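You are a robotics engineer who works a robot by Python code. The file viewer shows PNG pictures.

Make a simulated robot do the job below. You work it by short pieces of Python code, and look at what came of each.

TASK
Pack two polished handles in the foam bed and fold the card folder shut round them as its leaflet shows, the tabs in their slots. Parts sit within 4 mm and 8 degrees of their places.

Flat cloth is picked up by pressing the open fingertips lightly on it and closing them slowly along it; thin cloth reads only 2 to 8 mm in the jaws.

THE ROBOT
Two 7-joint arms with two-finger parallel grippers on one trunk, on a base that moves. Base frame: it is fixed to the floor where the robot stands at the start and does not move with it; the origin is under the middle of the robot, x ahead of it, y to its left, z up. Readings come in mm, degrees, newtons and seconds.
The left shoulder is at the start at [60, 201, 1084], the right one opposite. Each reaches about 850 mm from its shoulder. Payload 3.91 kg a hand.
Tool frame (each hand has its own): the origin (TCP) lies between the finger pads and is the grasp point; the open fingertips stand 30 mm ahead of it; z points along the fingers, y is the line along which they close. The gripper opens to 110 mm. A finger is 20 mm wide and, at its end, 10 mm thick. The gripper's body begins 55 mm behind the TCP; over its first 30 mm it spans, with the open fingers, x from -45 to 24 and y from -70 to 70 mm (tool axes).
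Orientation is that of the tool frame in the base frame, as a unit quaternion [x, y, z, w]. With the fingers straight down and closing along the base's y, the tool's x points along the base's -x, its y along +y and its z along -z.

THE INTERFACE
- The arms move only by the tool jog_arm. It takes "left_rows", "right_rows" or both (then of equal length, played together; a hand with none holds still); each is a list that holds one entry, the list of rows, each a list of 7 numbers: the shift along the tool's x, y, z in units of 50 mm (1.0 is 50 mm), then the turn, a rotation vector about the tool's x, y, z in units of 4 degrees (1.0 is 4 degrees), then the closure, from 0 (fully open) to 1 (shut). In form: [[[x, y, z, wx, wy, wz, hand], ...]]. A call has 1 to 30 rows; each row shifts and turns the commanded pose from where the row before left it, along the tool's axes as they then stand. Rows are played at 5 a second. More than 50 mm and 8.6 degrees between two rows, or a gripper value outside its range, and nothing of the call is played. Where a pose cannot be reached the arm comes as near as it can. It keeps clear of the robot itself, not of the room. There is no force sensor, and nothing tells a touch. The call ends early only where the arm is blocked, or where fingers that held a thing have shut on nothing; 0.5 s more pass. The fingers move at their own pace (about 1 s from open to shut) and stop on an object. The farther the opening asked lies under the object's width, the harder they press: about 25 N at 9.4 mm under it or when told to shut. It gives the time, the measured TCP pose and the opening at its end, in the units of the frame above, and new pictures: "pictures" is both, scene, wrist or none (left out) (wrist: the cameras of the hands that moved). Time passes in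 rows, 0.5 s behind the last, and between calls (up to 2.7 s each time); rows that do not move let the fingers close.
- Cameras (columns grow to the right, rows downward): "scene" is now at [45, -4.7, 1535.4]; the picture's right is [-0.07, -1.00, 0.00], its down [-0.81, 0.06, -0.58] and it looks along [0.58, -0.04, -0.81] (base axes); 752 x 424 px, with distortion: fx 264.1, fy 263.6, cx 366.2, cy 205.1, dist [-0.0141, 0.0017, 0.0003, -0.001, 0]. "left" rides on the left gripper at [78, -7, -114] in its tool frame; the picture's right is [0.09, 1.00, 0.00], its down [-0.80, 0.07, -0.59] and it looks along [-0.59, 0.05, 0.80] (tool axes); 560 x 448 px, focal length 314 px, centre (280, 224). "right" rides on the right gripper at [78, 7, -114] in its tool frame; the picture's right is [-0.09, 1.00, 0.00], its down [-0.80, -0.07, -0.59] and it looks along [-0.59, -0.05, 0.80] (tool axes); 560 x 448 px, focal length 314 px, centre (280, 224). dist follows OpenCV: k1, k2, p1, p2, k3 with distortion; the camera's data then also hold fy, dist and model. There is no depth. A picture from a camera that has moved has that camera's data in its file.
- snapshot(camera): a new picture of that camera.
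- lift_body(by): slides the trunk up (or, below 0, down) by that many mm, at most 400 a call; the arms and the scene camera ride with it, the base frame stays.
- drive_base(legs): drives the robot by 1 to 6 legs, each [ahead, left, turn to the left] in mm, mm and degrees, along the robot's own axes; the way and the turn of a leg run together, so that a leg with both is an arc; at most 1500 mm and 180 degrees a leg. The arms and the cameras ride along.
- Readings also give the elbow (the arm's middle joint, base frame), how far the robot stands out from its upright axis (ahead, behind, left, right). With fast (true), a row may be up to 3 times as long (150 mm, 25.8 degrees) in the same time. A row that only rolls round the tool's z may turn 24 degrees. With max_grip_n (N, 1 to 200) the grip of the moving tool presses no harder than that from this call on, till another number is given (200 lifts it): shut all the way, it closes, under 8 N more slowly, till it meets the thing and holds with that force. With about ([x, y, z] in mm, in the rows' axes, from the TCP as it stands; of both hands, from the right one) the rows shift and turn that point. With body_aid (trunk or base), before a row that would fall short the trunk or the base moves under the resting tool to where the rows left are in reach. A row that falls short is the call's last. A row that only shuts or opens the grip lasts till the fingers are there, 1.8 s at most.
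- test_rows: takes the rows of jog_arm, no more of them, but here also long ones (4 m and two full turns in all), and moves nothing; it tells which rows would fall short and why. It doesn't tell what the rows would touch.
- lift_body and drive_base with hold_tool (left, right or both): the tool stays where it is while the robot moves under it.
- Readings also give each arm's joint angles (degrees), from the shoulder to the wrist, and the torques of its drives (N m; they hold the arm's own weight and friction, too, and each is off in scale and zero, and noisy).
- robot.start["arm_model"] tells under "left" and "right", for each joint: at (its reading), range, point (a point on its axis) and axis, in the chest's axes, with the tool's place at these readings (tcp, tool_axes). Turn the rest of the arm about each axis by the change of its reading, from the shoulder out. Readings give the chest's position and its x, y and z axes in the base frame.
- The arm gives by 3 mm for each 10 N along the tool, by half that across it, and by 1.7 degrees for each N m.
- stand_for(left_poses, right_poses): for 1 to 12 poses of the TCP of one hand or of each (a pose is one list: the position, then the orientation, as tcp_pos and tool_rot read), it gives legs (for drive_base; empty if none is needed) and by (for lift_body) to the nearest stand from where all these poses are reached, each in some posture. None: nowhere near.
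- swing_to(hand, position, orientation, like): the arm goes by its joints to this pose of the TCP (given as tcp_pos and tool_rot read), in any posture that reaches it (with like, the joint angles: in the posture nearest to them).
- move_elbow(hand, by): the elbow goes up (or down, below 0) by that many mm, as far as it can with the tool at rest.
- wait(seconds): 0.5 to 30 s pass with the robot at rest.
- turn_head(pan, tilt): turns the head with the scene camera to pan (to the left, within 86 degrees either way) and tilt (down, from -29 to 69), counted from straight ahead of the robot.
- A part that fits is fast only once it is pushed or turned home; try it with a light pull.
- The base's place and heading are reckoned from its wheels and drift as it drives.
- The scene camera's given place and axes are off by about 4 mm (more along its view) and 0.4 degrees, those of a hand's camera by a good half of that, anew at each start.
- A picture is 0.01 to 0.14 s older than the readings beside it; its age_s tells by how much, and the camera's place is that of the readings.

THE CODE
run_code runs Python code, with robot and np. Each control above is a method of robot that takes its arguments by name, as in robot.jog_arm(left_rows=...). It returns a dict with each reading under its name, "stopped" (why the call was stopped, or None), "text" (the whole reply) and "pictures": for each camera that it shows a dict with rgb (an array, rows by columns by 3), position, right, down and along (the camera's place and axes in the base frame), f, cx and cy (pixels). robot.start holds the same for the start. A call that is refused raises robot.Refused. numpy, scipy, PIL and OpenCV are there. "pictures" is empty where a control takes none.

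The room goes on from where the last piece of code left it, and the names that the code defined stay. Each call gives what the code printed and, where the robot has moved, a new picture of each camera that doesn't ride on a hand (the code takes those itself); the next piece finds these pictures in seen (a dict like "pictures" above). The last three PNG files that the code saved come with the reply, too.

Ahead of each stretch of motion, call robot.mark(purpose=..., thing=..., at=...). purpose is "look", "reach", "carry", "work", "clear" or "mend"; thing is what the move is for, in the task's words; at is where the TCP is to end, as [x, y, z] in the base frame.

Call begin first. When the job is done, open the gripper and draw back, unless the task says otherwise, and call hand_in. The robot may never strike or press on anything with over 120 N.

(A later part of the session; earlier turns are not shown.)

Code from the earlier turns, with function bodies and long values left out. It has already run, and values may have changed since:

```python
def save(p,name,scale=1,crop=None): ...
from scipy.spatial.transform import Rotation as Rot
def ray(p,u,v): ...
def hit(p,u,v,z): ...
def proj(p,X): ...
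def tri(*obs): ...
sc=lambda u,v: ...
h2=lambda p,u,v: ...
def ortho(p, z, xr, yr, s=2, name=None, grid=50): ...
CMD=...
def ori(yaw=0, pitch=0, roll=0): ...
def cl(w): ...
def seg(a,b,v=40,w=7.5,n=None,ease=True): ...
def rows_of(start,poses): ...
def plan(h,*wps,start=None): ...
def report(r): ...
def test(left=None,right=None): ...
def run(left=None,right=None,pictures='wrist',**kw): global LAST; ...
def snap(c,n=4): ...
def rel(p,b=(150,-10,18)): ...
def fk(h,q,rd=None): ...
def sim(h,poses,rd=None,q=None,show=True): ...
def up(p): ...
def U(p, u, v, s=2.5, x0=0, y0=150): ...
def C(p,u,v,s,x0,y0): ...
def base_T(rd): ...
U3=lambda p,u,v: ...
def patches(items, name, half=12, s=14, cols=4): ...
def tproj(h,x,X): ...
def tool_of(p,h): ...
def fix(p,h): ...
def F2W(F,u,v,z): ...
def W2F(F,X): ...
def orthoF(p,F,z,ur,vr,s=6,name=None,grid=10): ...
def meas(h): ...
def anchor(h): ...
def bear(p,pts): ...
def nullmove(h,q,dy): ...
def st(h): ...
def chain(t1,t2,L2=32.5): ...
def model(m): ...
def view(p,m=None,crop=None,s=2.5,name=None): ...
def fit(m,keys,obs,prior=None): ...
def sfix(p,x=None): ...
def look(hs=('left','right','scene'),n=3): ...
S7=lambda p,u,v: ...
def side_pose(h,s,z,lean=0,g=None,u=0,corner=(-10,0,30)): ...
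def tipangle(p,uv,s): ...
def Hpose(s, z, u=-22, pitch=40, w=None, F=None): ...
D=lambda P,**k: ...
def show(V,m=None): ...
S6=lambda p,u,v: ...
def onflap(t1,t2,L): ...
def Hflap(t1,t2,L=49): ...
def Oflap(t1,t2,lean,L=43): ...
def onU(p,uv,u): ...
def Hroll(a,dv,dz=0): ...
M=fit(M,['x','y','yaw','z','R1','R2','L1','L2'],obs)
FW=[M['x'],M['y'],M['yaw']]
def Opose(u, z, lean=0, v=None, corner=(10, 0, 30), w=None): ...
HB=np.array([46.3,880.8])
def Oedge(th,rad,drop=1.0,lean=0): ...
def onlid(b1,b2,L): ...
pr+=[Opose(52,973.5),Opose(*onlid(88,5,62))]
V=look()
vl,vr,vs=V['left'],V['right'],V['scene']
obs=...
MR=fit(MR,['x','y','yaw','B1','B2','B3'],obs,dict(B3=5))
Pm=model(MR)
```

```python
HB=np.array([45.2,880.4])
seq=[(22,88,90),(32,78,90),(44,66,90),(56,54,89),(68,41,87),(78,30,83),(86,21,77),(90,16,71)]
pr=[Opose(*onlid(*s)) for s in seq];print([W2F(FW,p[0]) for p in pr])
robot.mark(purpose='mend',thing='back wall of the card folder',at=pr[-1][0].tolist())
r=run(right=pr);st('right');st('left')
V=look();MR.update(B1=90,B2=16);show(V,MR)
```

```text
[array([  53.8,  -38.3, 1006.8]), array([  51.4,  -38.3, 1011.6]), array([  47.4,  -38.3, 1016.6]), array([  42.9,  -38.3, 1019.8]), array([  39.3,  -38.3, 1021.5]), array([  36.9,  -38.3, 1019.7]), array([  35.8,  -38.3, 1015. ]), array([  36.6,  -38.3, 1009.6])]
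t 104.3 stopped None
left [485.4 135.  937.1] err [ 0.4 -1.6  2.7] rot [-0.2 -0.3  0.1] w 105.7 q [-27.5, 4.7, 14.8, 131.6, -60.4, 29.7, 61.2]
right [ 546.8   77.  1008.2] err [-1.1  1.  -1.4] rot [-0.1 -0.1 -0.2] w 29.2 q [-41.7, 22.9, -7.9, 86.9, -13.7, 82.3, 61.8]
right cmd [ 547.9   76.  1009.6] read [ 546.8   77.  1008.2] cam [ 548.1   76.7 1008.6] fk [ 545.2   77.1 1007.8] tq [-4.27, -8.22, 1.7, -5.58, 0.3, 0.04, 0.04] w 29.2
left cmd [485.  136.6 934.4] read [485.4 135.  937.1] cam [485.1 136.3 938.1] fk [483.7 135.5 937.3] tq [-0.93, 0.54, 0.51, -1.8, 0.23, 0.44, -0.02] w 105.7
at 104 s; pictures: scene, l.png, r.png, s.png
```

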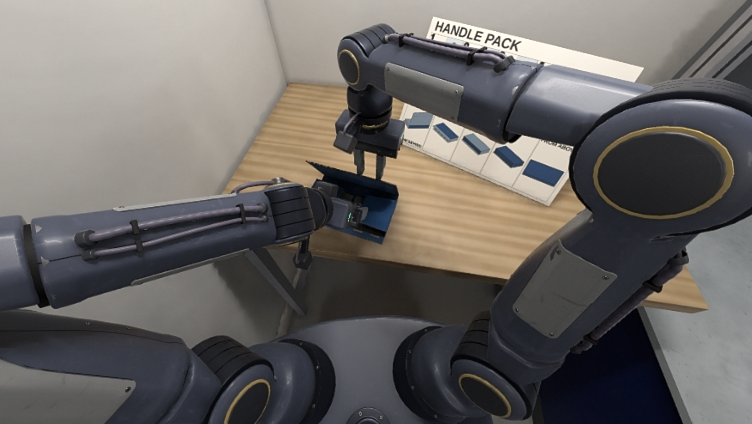

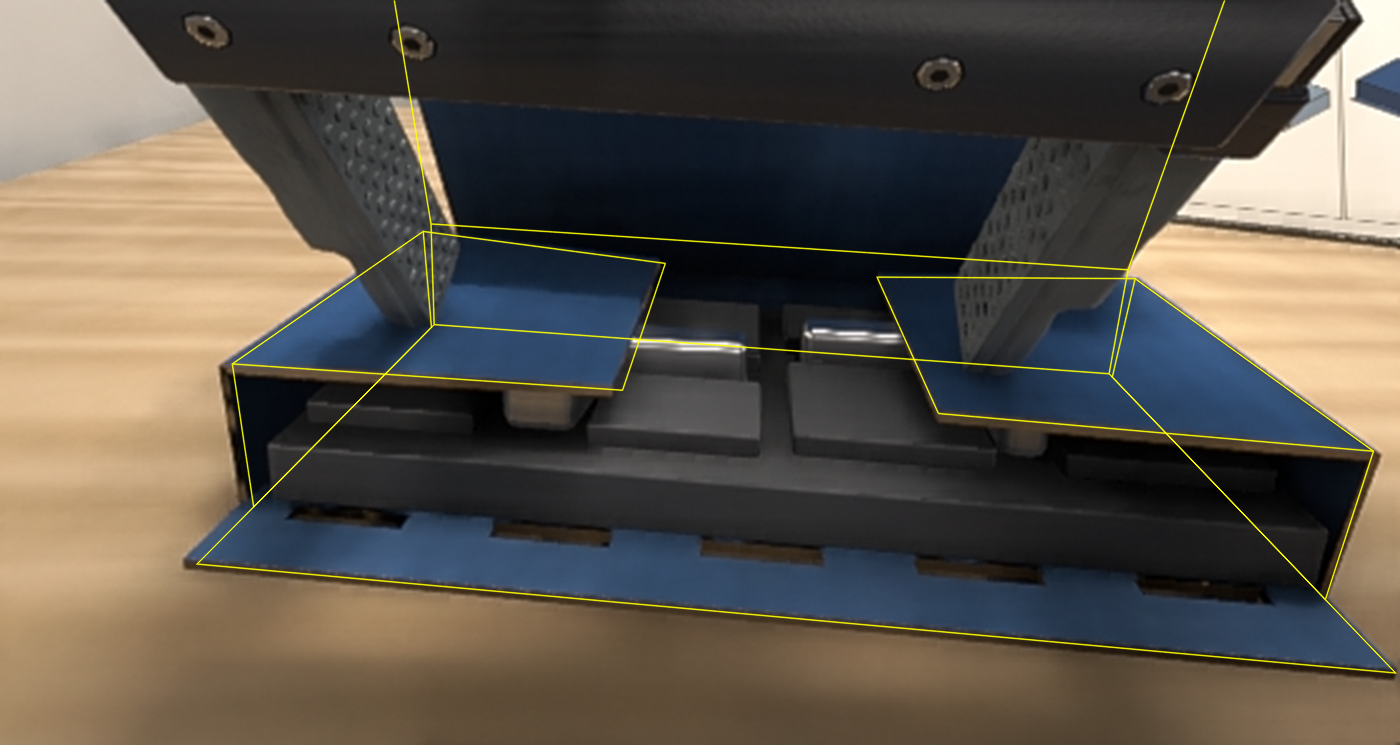

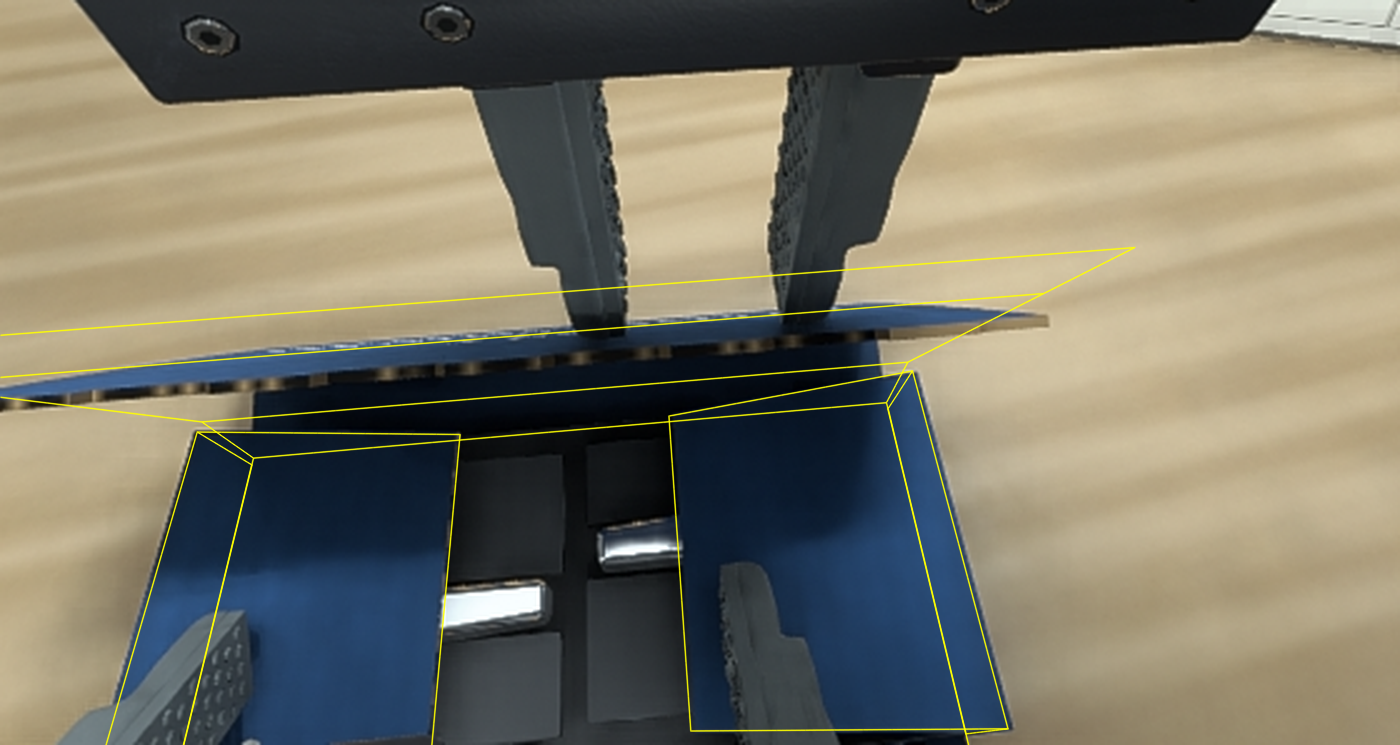

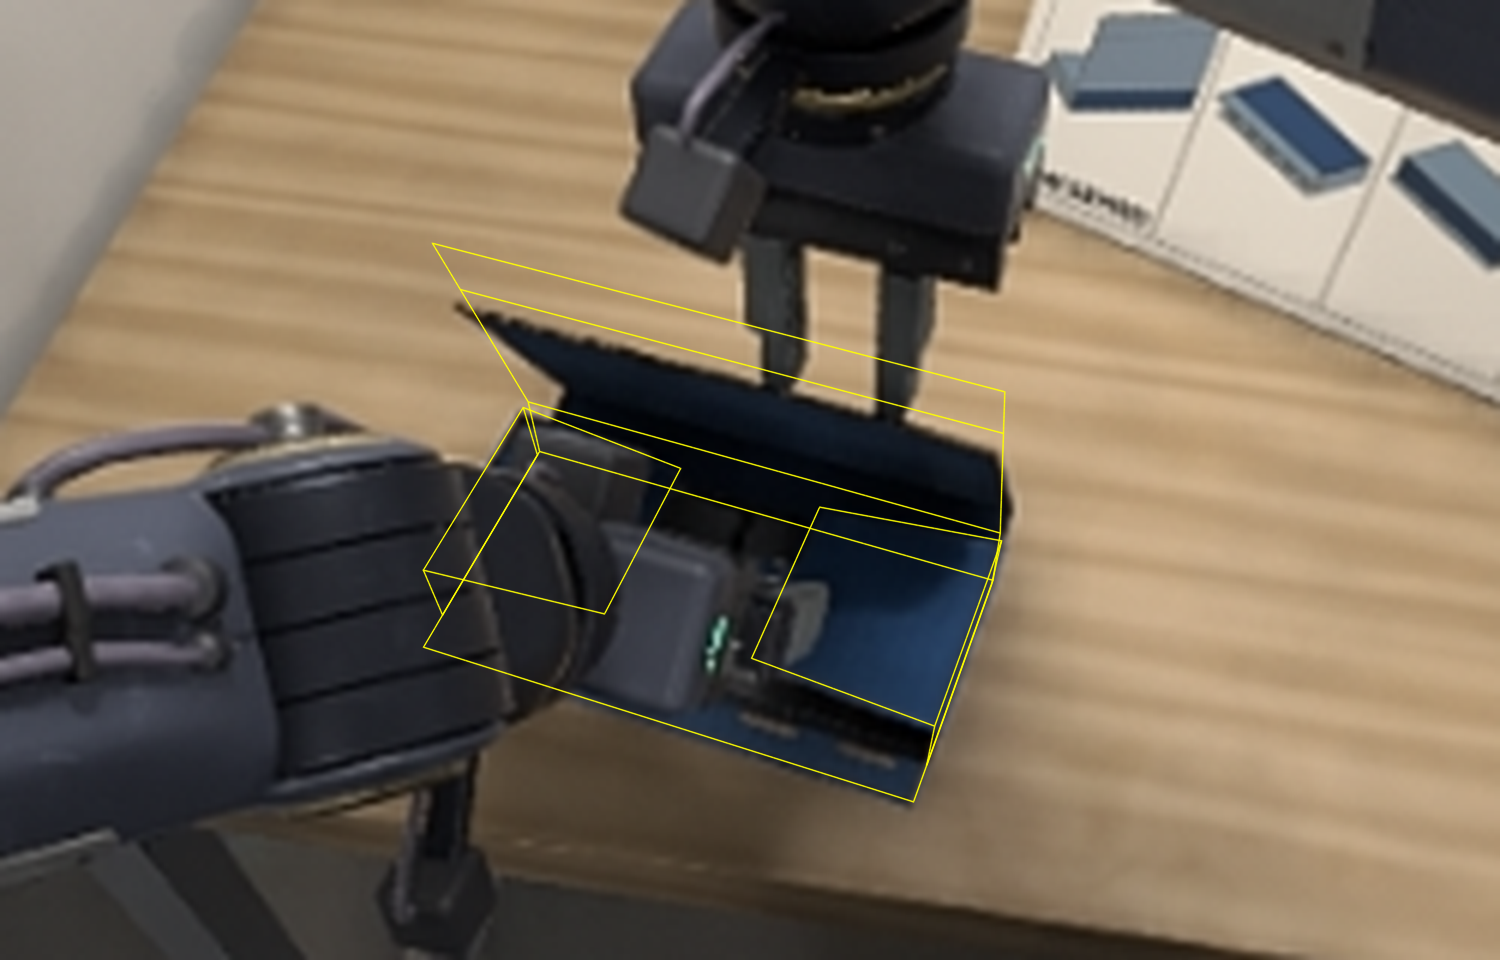

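```python
vl,vr,vs=V['left'],V['right'],V['scene']
MR.update(B1=20,B2=97,B3=0)
obs=[('Lh2b',U(vr,196,432)),('Rh2b',U(vr,919,372)),('R1',U(vr,872,302)),('R3',U(vr,1048,321)),('L3',S6(vs,455,305)),('R3',S6(vs,996,458))]
MR=fit(MR,['x','y','yaw','B1','B2','B3'],obs,dict(B3=5))
Pm=model(MR);print(W2F(FW,[Pm['R0'],Pm['R1'],Pm['R2'],Pm['R3']]),W2F(FW,meas('right')[0]+meas('right')[1].apply([10,0,30])))
show({'right':vr},MR)
pr=[Opose(*q) for q in [(33,969,3),(43,953,7),(54,935,11),(64,918,15),(71,906,18),(77,901,20),(83,897,20),(85,895,20)]]
o=sim('right',pr);t=test(right=pr)
```

```text
{'x': 516.2, 'y': 115.9, 'yaw': -6.1, 'B1': 17.6, 'B2': 101.7, 'B3': 0.0} res [-1.2 -0.4  1.9  0.6 -0.3 -1.2 -0.1 -0.4  0.4  0.   0.8 -1.4]
[[ 44.9 -98.5 879.9]
 [ 74.2 -98.4 889.2]
 [ 31.4 -98.5 965.3]
 [ 16.8 -98.6 991.2]] [ 26.1 -37.6 978.4]
right q end [-23.3  39.5  -7.7  75.1  -0.5  86.5  43.9] elbow [ 458.7 -131.6 1207.2] wrist [ 685.2   60.9 1112.4] min wall gap elbow 515
every row is in reach
at 104 s; pictures: scene, r.png
```

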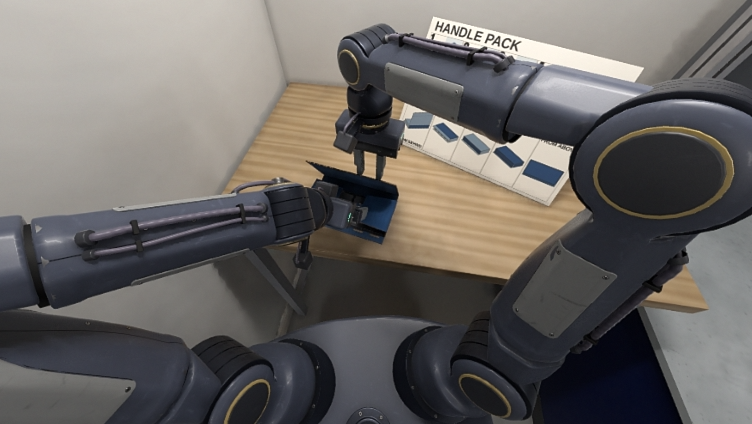

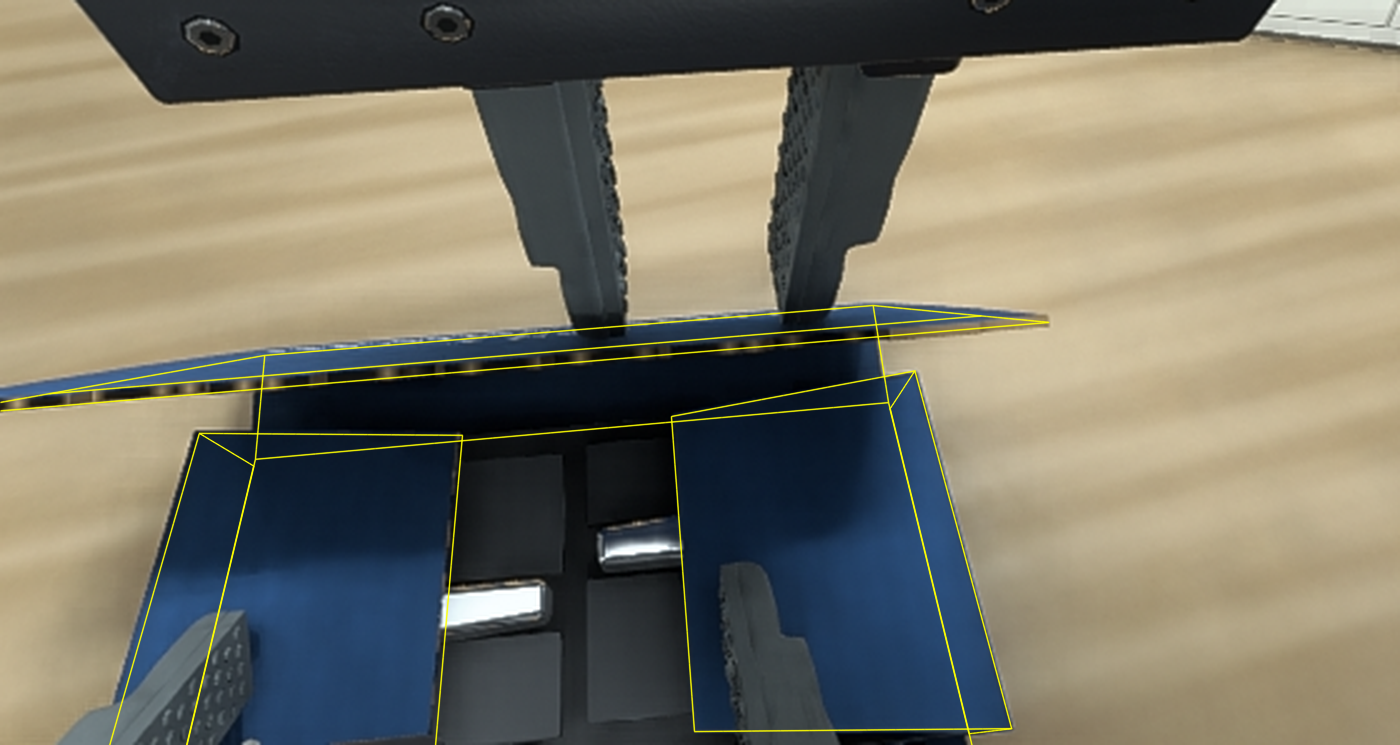

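```python
robot.mark(purpose='mend',thing='back wall of the card folder',at=pr[-1][0].tolist())
r=run(right=pr);st('right');st('left')
V=look();MR.update(B1=14,B2=62);show(V,MR)
```

```text
t 106.1 stopped None
left [485.4 135.  937.1] err [ 0.4 -1.6  2.7] rot [-0.3 -0.1  0.2] w 105.7 q [-27.5, 4.7, 14.8, 131.6, -60.4, 29.8, 61.4]
right [614.9  69.1 918.8] err [-0.7  0.5 -1. ] rot [-0.1  0.1 -0. ] w 29.2 q [-23.4, 39.2, -7.6, 75.8, -0.5, 85.9, 44.1]
right cmd [615.6  68.6 919.8] read [614.9  69.1 918.8] cam [615.9  68.5 918.3] fk [613.5  69.5 918.8] tq [-5.45, -13.48, 1.42, -5.57, 0.3, 0.23, 0.02] w 29.2
left cmd [485.  136.6 934.4] read [485.4 135.  937.1] cam [485.1 136.4 938. ] fk [483.9 136.  937.1] tq [-0.96, 0.41, 0.43, -1.87, 0.13, 0.46, -0.05] w 105.7
at 106 s; pictures: scene, l.png, r.png, s.png
```

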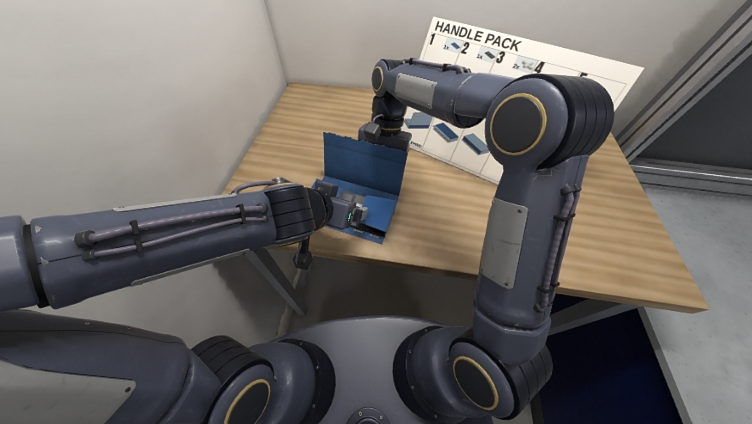

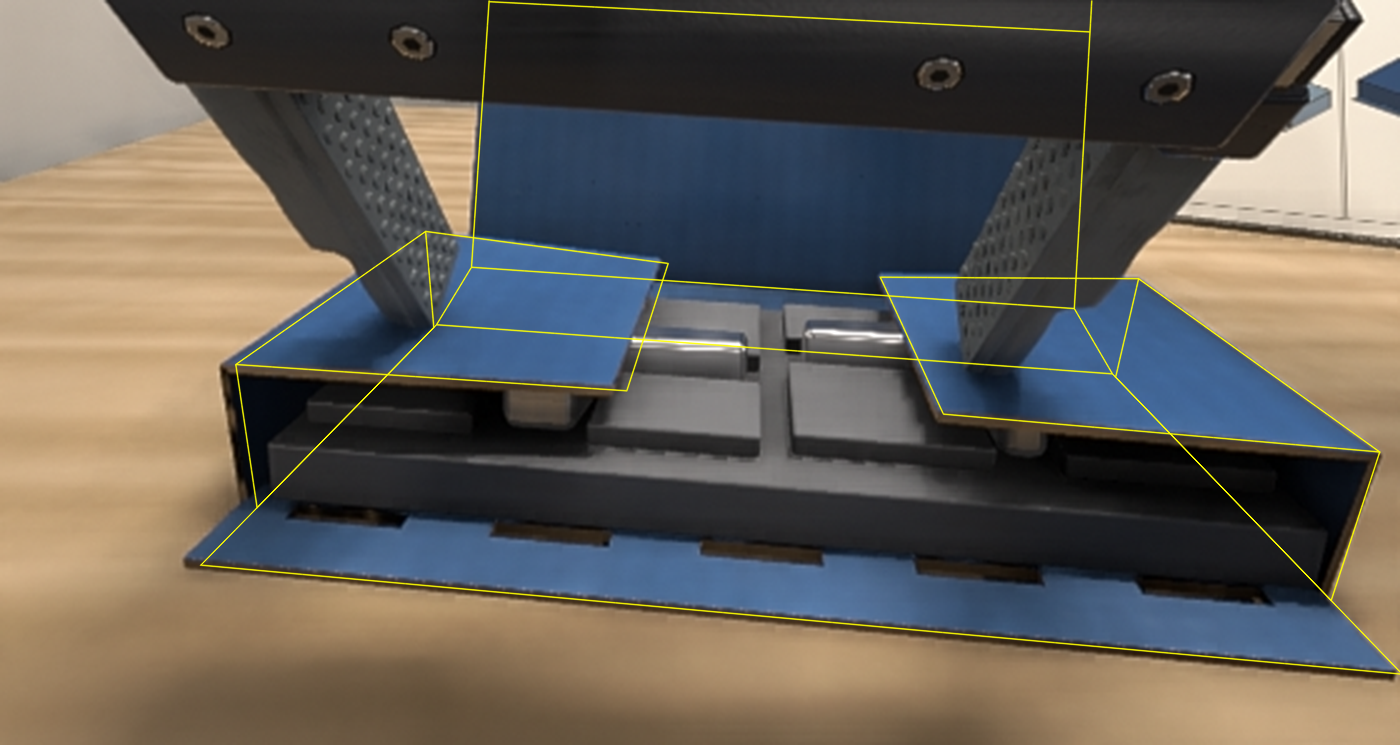

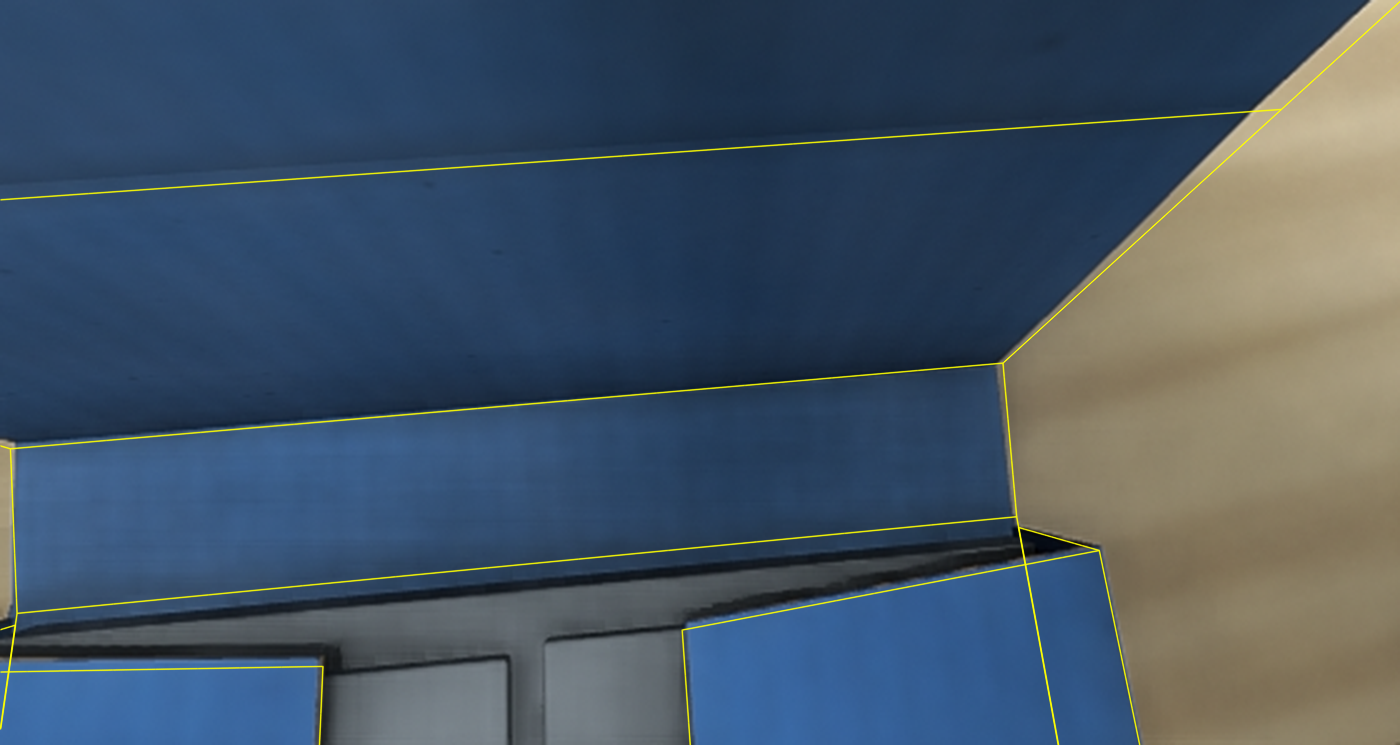

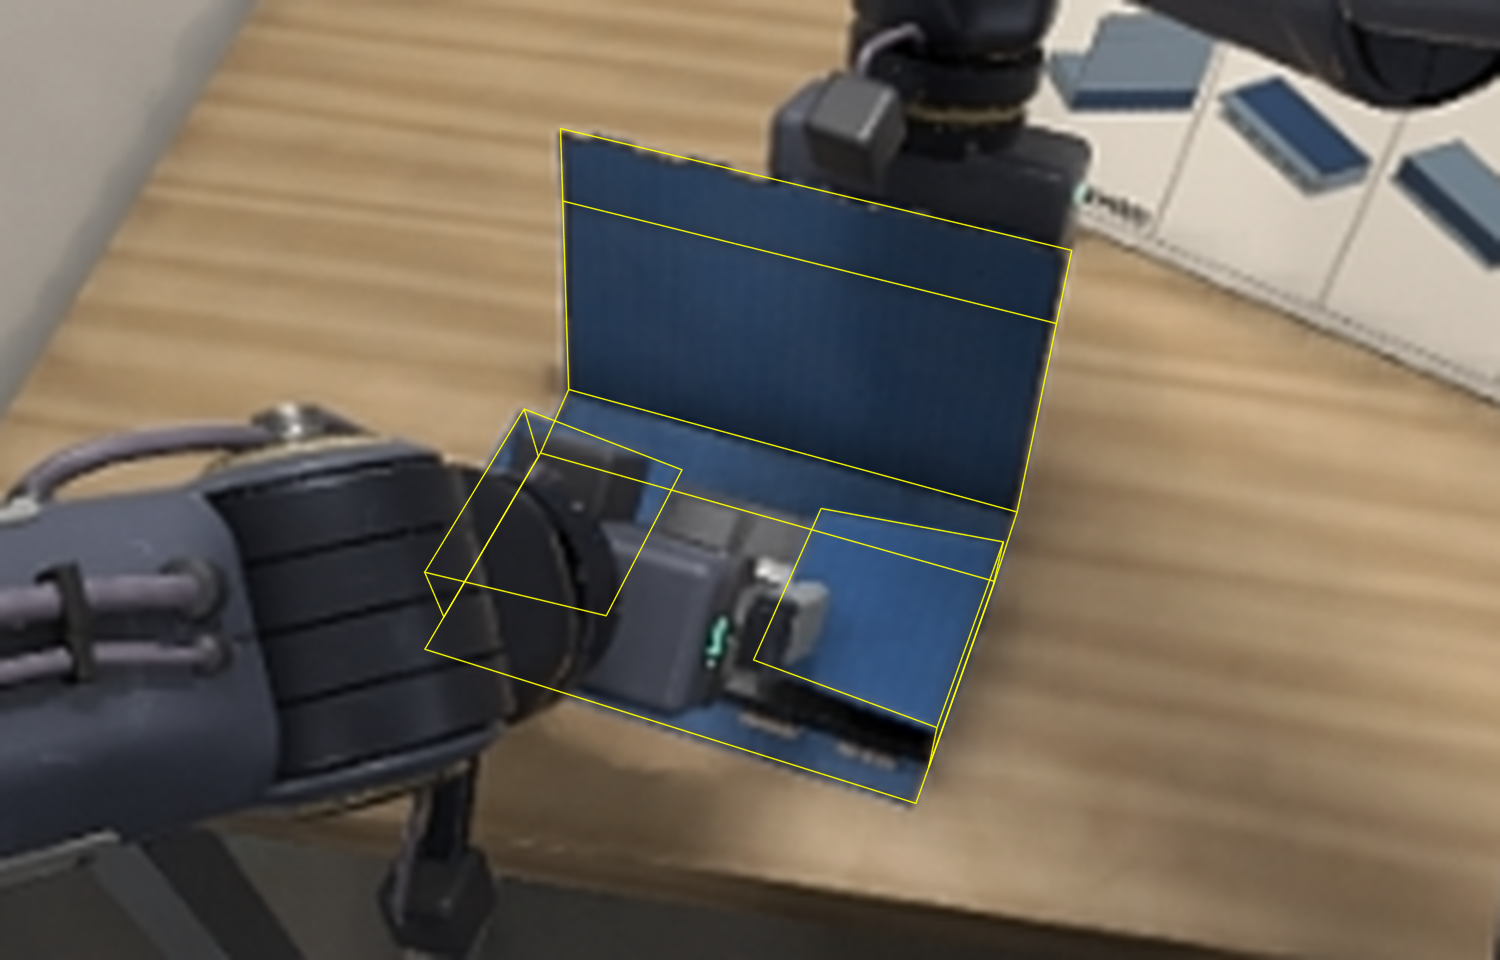

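```python
seq=[(12,68),(17,66),(24,62),(33,58),(43,56),(54,55),(65,55),(75,55),(83,55),(89,55)]
pr=[Opose(80.5,891.5,20)]+[Opose(*onlid(a,b,5.5),20) for a,b in seq];print([onlid(a,b,5.5) for a,b in seq])
pH,RH,gH=CMD['left'];cH=pH+RH.apply([10,0,30])
def Htilt(a,du=0,dz=0,dv=0):
    R2=RH*Rot.from_euler('y',-a,degrees=True);return [cH+F2W([0,0,FW[2]],du,dv,dz)-R2.apply([10,0,30]),R2,gH]
print(Htilt(9)[1].apply([0,0,100]))
pl=[Htilt(0)]*5+[Htilt(a) for a in (1,3,5,7,8.5,9)]
o=sim('left',pl);t=test(left=pl,right=pr)
robot.mark(purpose='work',thing='back wall of the card folder',at=pr[-1][0].tolist())
r=run(left=pl,right=pr);st('right');st('left')
V=look();MR.update(B1=89,B2=55);show(V,MR)
```

```text
[array([ 77.2, 892. ]), array([ 76.2, 894.7]), array([ 74.6, 898.3]), array([ 71.9, 902.6]), array([ 67.8, 906.9]), array([ 62.4, 910.8]), array([ 56.3, 913.5]), array([ 50.4, 914.9]), array([ 45.5, 915.3]), array([ 41.9, 915.1])]
[ 75.1  -7.5 -65.6]
left q end [-28.9   3.7  13.2 138.6 -89.9  25.5  90.1] elbow [ 130.1  306.9 1253.5] wrist [ 326.6  152.5 1066.7] min wall gap elbow 47
every row is in reach
t 108.8 stopped None
left [481.1 138.6 935.5] err [0.5 1.5 3.3] rot [-0.3 -0.6  0.2] w 105.7 q [-29.0, 3.1, 13.2, 139.0, -90.8, 25.3, 91.1]
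right [574.3  73.5 939.7] err [ 1.6  0.2 -0.2] rot [ 0.  -0.2 -0.1] w 29.1 q [-27.4, 33.9, -6.9, 82.1, -0.1, 85.1, 48.5]
right cmd [572.7  73.3 939.9] read [574.3  73.5 939.7] cam [574.3  73.  939. ] fk [573.1  73.  938.7] tq [-5.22, -10.6, 2.3, -4.7, 0.88, 0.71, -0.05] w 29.1
left cmd [480.6 137.1 932.2] read [481.1 138.6 935.5] cam [480.5 137.7 935.4] fk [479.3 137.  934.3] tq [-0.3, 2.5, -0.02, -0.18, 0.76, -0.06, -0.16] w 105.7
at 109 s; pictures: scene, l.png, r.png, s.png
```

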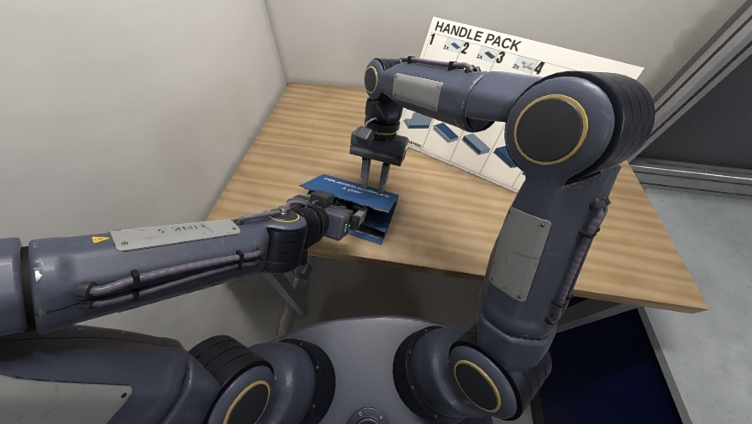

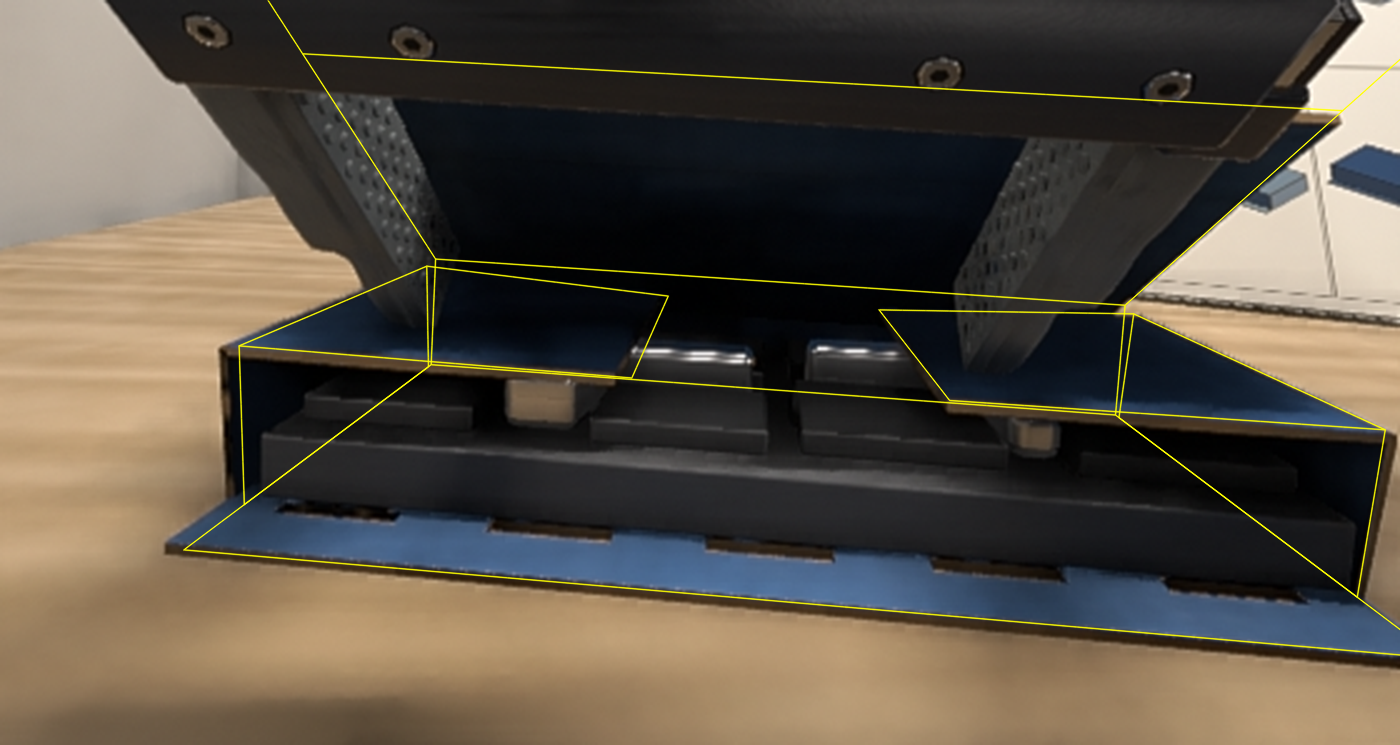

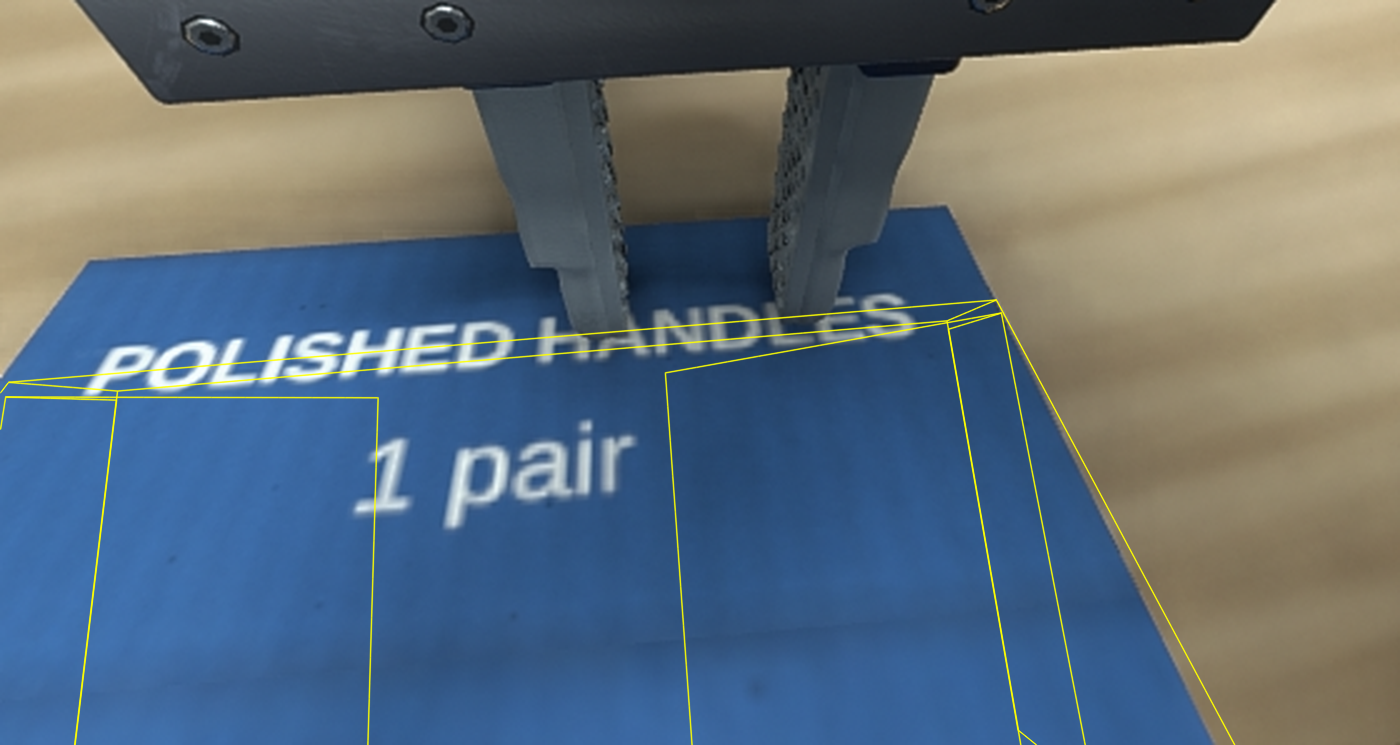

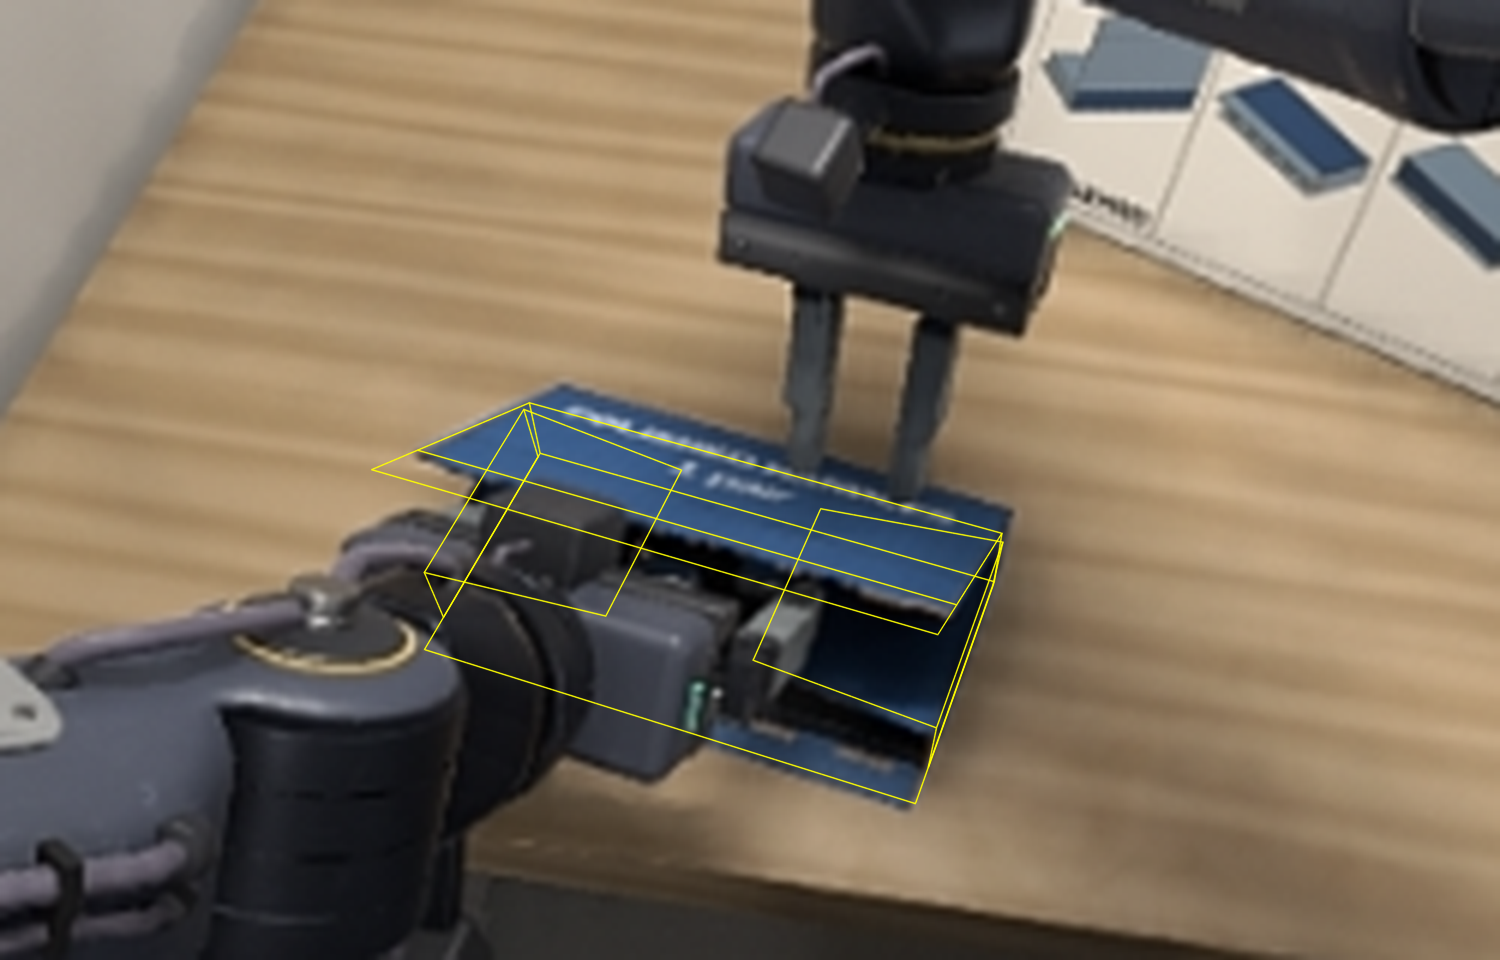

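```python
vl,vr,vs=V['left'],V['right'],V['scene']
MR.update(B1=35,B2=108,B3=0)
obs=[('R1',U(vr,947,207)),('L1',U(vr,90,262)),('R2',U(vr,1139,595)),('R3',U(vl,1340,119)),('L3',S6(vs,416,457))]
MR=fit(MR,['x','y','yaw','B1','B2','B3'],obs,dict(B3=5,x=1,y=1,yaw=.5))
Pm=model(MR);print(W2F(FW,[Pm['R0'],Pm['R1'],Pm['R2'],Pm['R3']]),W2F(FW,meas('right')[0]+meas('right')[1].apply([10,0,30])))
M2_=fit(M,['x','y','yaw','z','L1','R1'],[('Le',U(vl,165,547)),('Lh2f',U(vl,224,351)),('Rh2f',U(vl,1393,434)),('Ltf',U(vl,614,380)),('Rtf',U(vl,948,407))])
```

```text
{'x': 515.0, 'y': 116.8, 'yaw': -6.7, 'B1': 27.4, 'B2': 118.8, 'B3': -2.8} res [-0.4  0.6  0.4 -0.1  0.2  0.4 -0.6 -0.1  0.1 -1. ]
[[ 42.6 -98.2 879.9]
 [ 69.8 -98.4 894.1]
 [ -2.8 -97.9 942.6]
 [-26.7 -97.7 960.2]] [ 43.6 -38.1 914.5]
{'x': 513.7, 'y': 117.5, 'yaw': -6.9, 'z': 880.1, 'L1': 86.9, 'R1': 87.6} res [-0.1 -1.8  0.2  2.1 -0.1 -1.4 -2.   0.6  2.   0.8]
at 109 s; pictures: none, as the robot has not moved
```

```python
FW=[MR['x'],MR['y'],MR['yaw']];HB=np.array([43.8,880.3])
pr=[Opose(*q) for q in [(51,912,19),(62,907,17),(73,900,14),(81,893,12),(83,887,10),(81,885.3,10)]]
pl=plan('left',dict(p=CMD['left'][0]+[0,0,-1.5],n=2))
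robot.mark(purpose='mend',thing='back wall of the card folder',at=pr[-1][0].tolist())
r=run(left=pl,right=pr);st('right');st('left')
V=look();MR.update(B1=13,B2=73);show({k:V[k] for k in ['right','scene']},MR);print(W2F(FW,meas('right')[0]+meas('right')[1].apply([[10,0,30],[-10,0,30]])))
```

```text
t 110.2 stopped None
left [480.6 137.6 934.2] err [0.  0.5 3.5] rot [-0.3 -0.7  0.1] w 105.7 q [-29.0, 3.0, 13.2, 139.1, -91.3, 25.4, 91.6]
right [607.6  68.1 911.9] err [ 1.6  0.5 -1.2] rot [ 0.1  0.3 -0.1] w 29.2 q [-28.1, 34.7, -9.2, 84.3, -6.3, 75.7, 48.5]
right cmd [606.   67.6 913.1] read [607.6  68.1 911.9] cam [607.7  66.7 911.6] fk [605.4  67.4 912. ] tq [-5.42, -12.51, 1.25, -5.34, 0.17, 0.11, 0.07] w 29.2
left cmd [480.6 137.1 930.7] read [480.6 137.6 934.2] cam [480.9 138.4 936.6] fk [479.1 137.6 934.8] tq [-0.31, 3.05, -0.04, 0.95, 0.69, -0.02, -0.07] w 105.7
[[ 82.5 -38.2 884. ]
 [102.2 -38.3 880.5]]
at 110 s; pictures: scene, r.png, s.png
```

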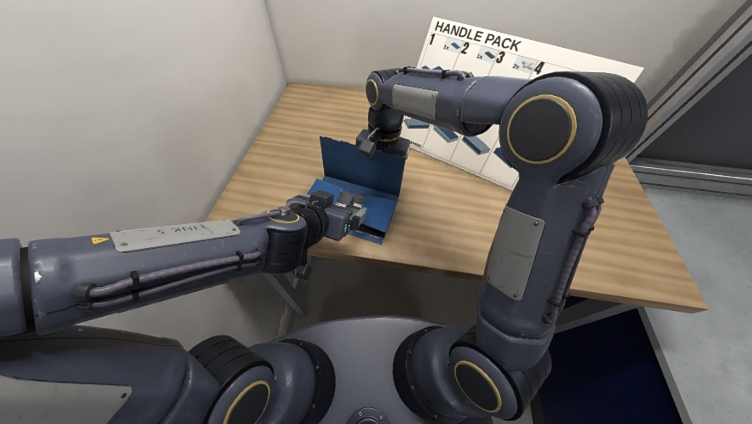

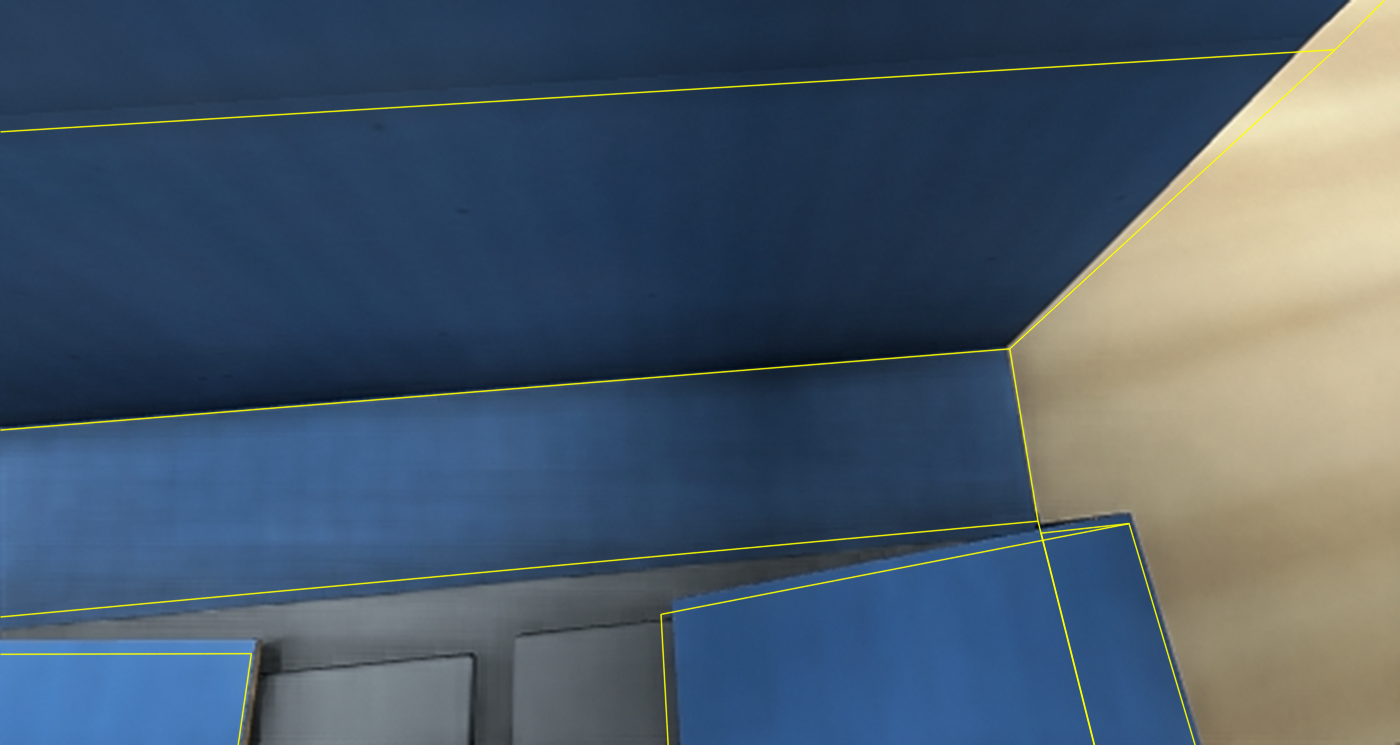

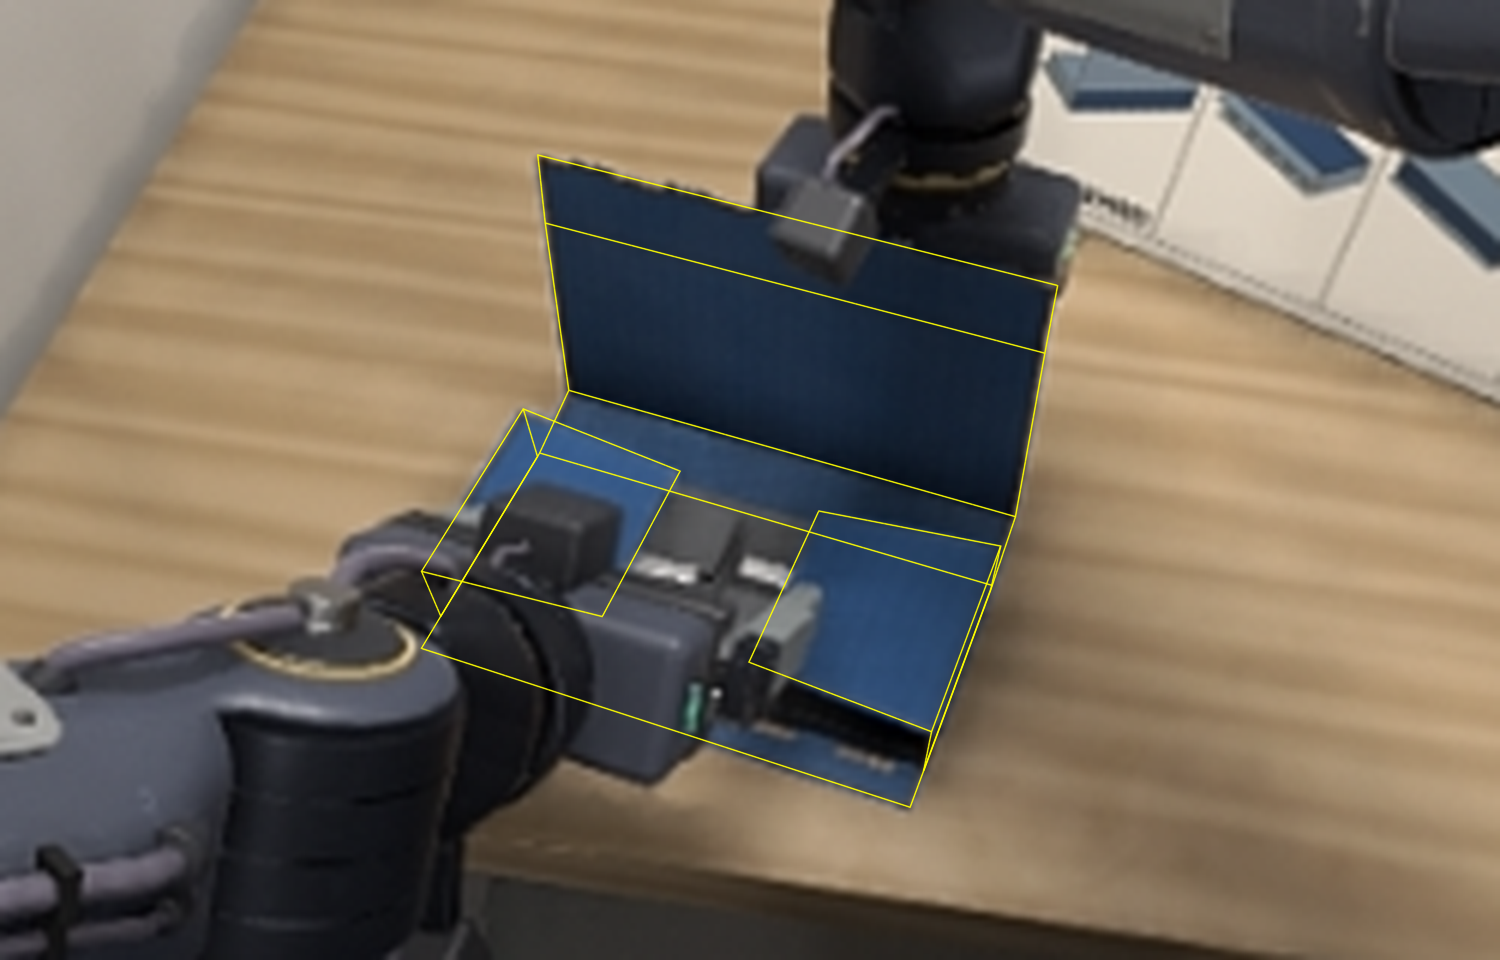

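```python
anchor('right')
def Owall(b1,d,inter,lean):
    a=np.radians(b1);return Opose(HB[0]+30.7*np.cos(a)+1-inter,HB[1]+30.7*np.sin(a),lean,corner=(10,0,30-d))
robot.mark(purpose='work',thing='back wall of the card folder',at=Owall(90,7,0,8)[0].tolist())
pr=[Opose(79,882.8,6),Opose(75,882.2,5),Opose(72.3,882.2,5)]
r=run(right=pr);st('right');st('left')
V=look();MR.update(B1=13,B2=83);show({k:V[k] for k in ['right','scene']},MR);print(W2F(FW,meas('right')[0]+meas('right')[1].apply([[10,0,30],[-10,0,30]])))
```

```text
t 111.1 stopped None
left [480.7 137.5 934.2] err [0.1 0.4 3.5] rot [-0.3 -0.7  0.1] w 105.7 q [-29.0, 2.9, 13.2, 139.2, -91.2, 25.3, 91.4]
right [597.6  69.7 913.3] err [2.7 0.8 2.1] rot [-0.3 -0.6 -0.1] w 29.2 q [-32.3, 31.8, -10.3, 89.7, -10.4, 70.4, 53.0]
right cmd [594.9  68.9 911.2] read [597.6  69.7 913.3] cam [596.4  69.3 913. ] fk [594.1  68.3 912.1] tq [-6.3, -10.27, 2.53, -2.9, 1.11, 1.05, 0.08] w 29.2
left cmd [480.6 137.1 930.7] read [480.7 137.5 934.2] cam [481.  138.3 936.6] fk [478.9 137.5 934.5] tq [0.01, 2.86, -0.04, 0.51, 0.78, 0.05, -0.04] w 105.7
[[ 74.7 -37.5 884. ]
 [ 94.6 -37.5 882.5]]
at 111 s; pictures: scene, r.png, s.png
```

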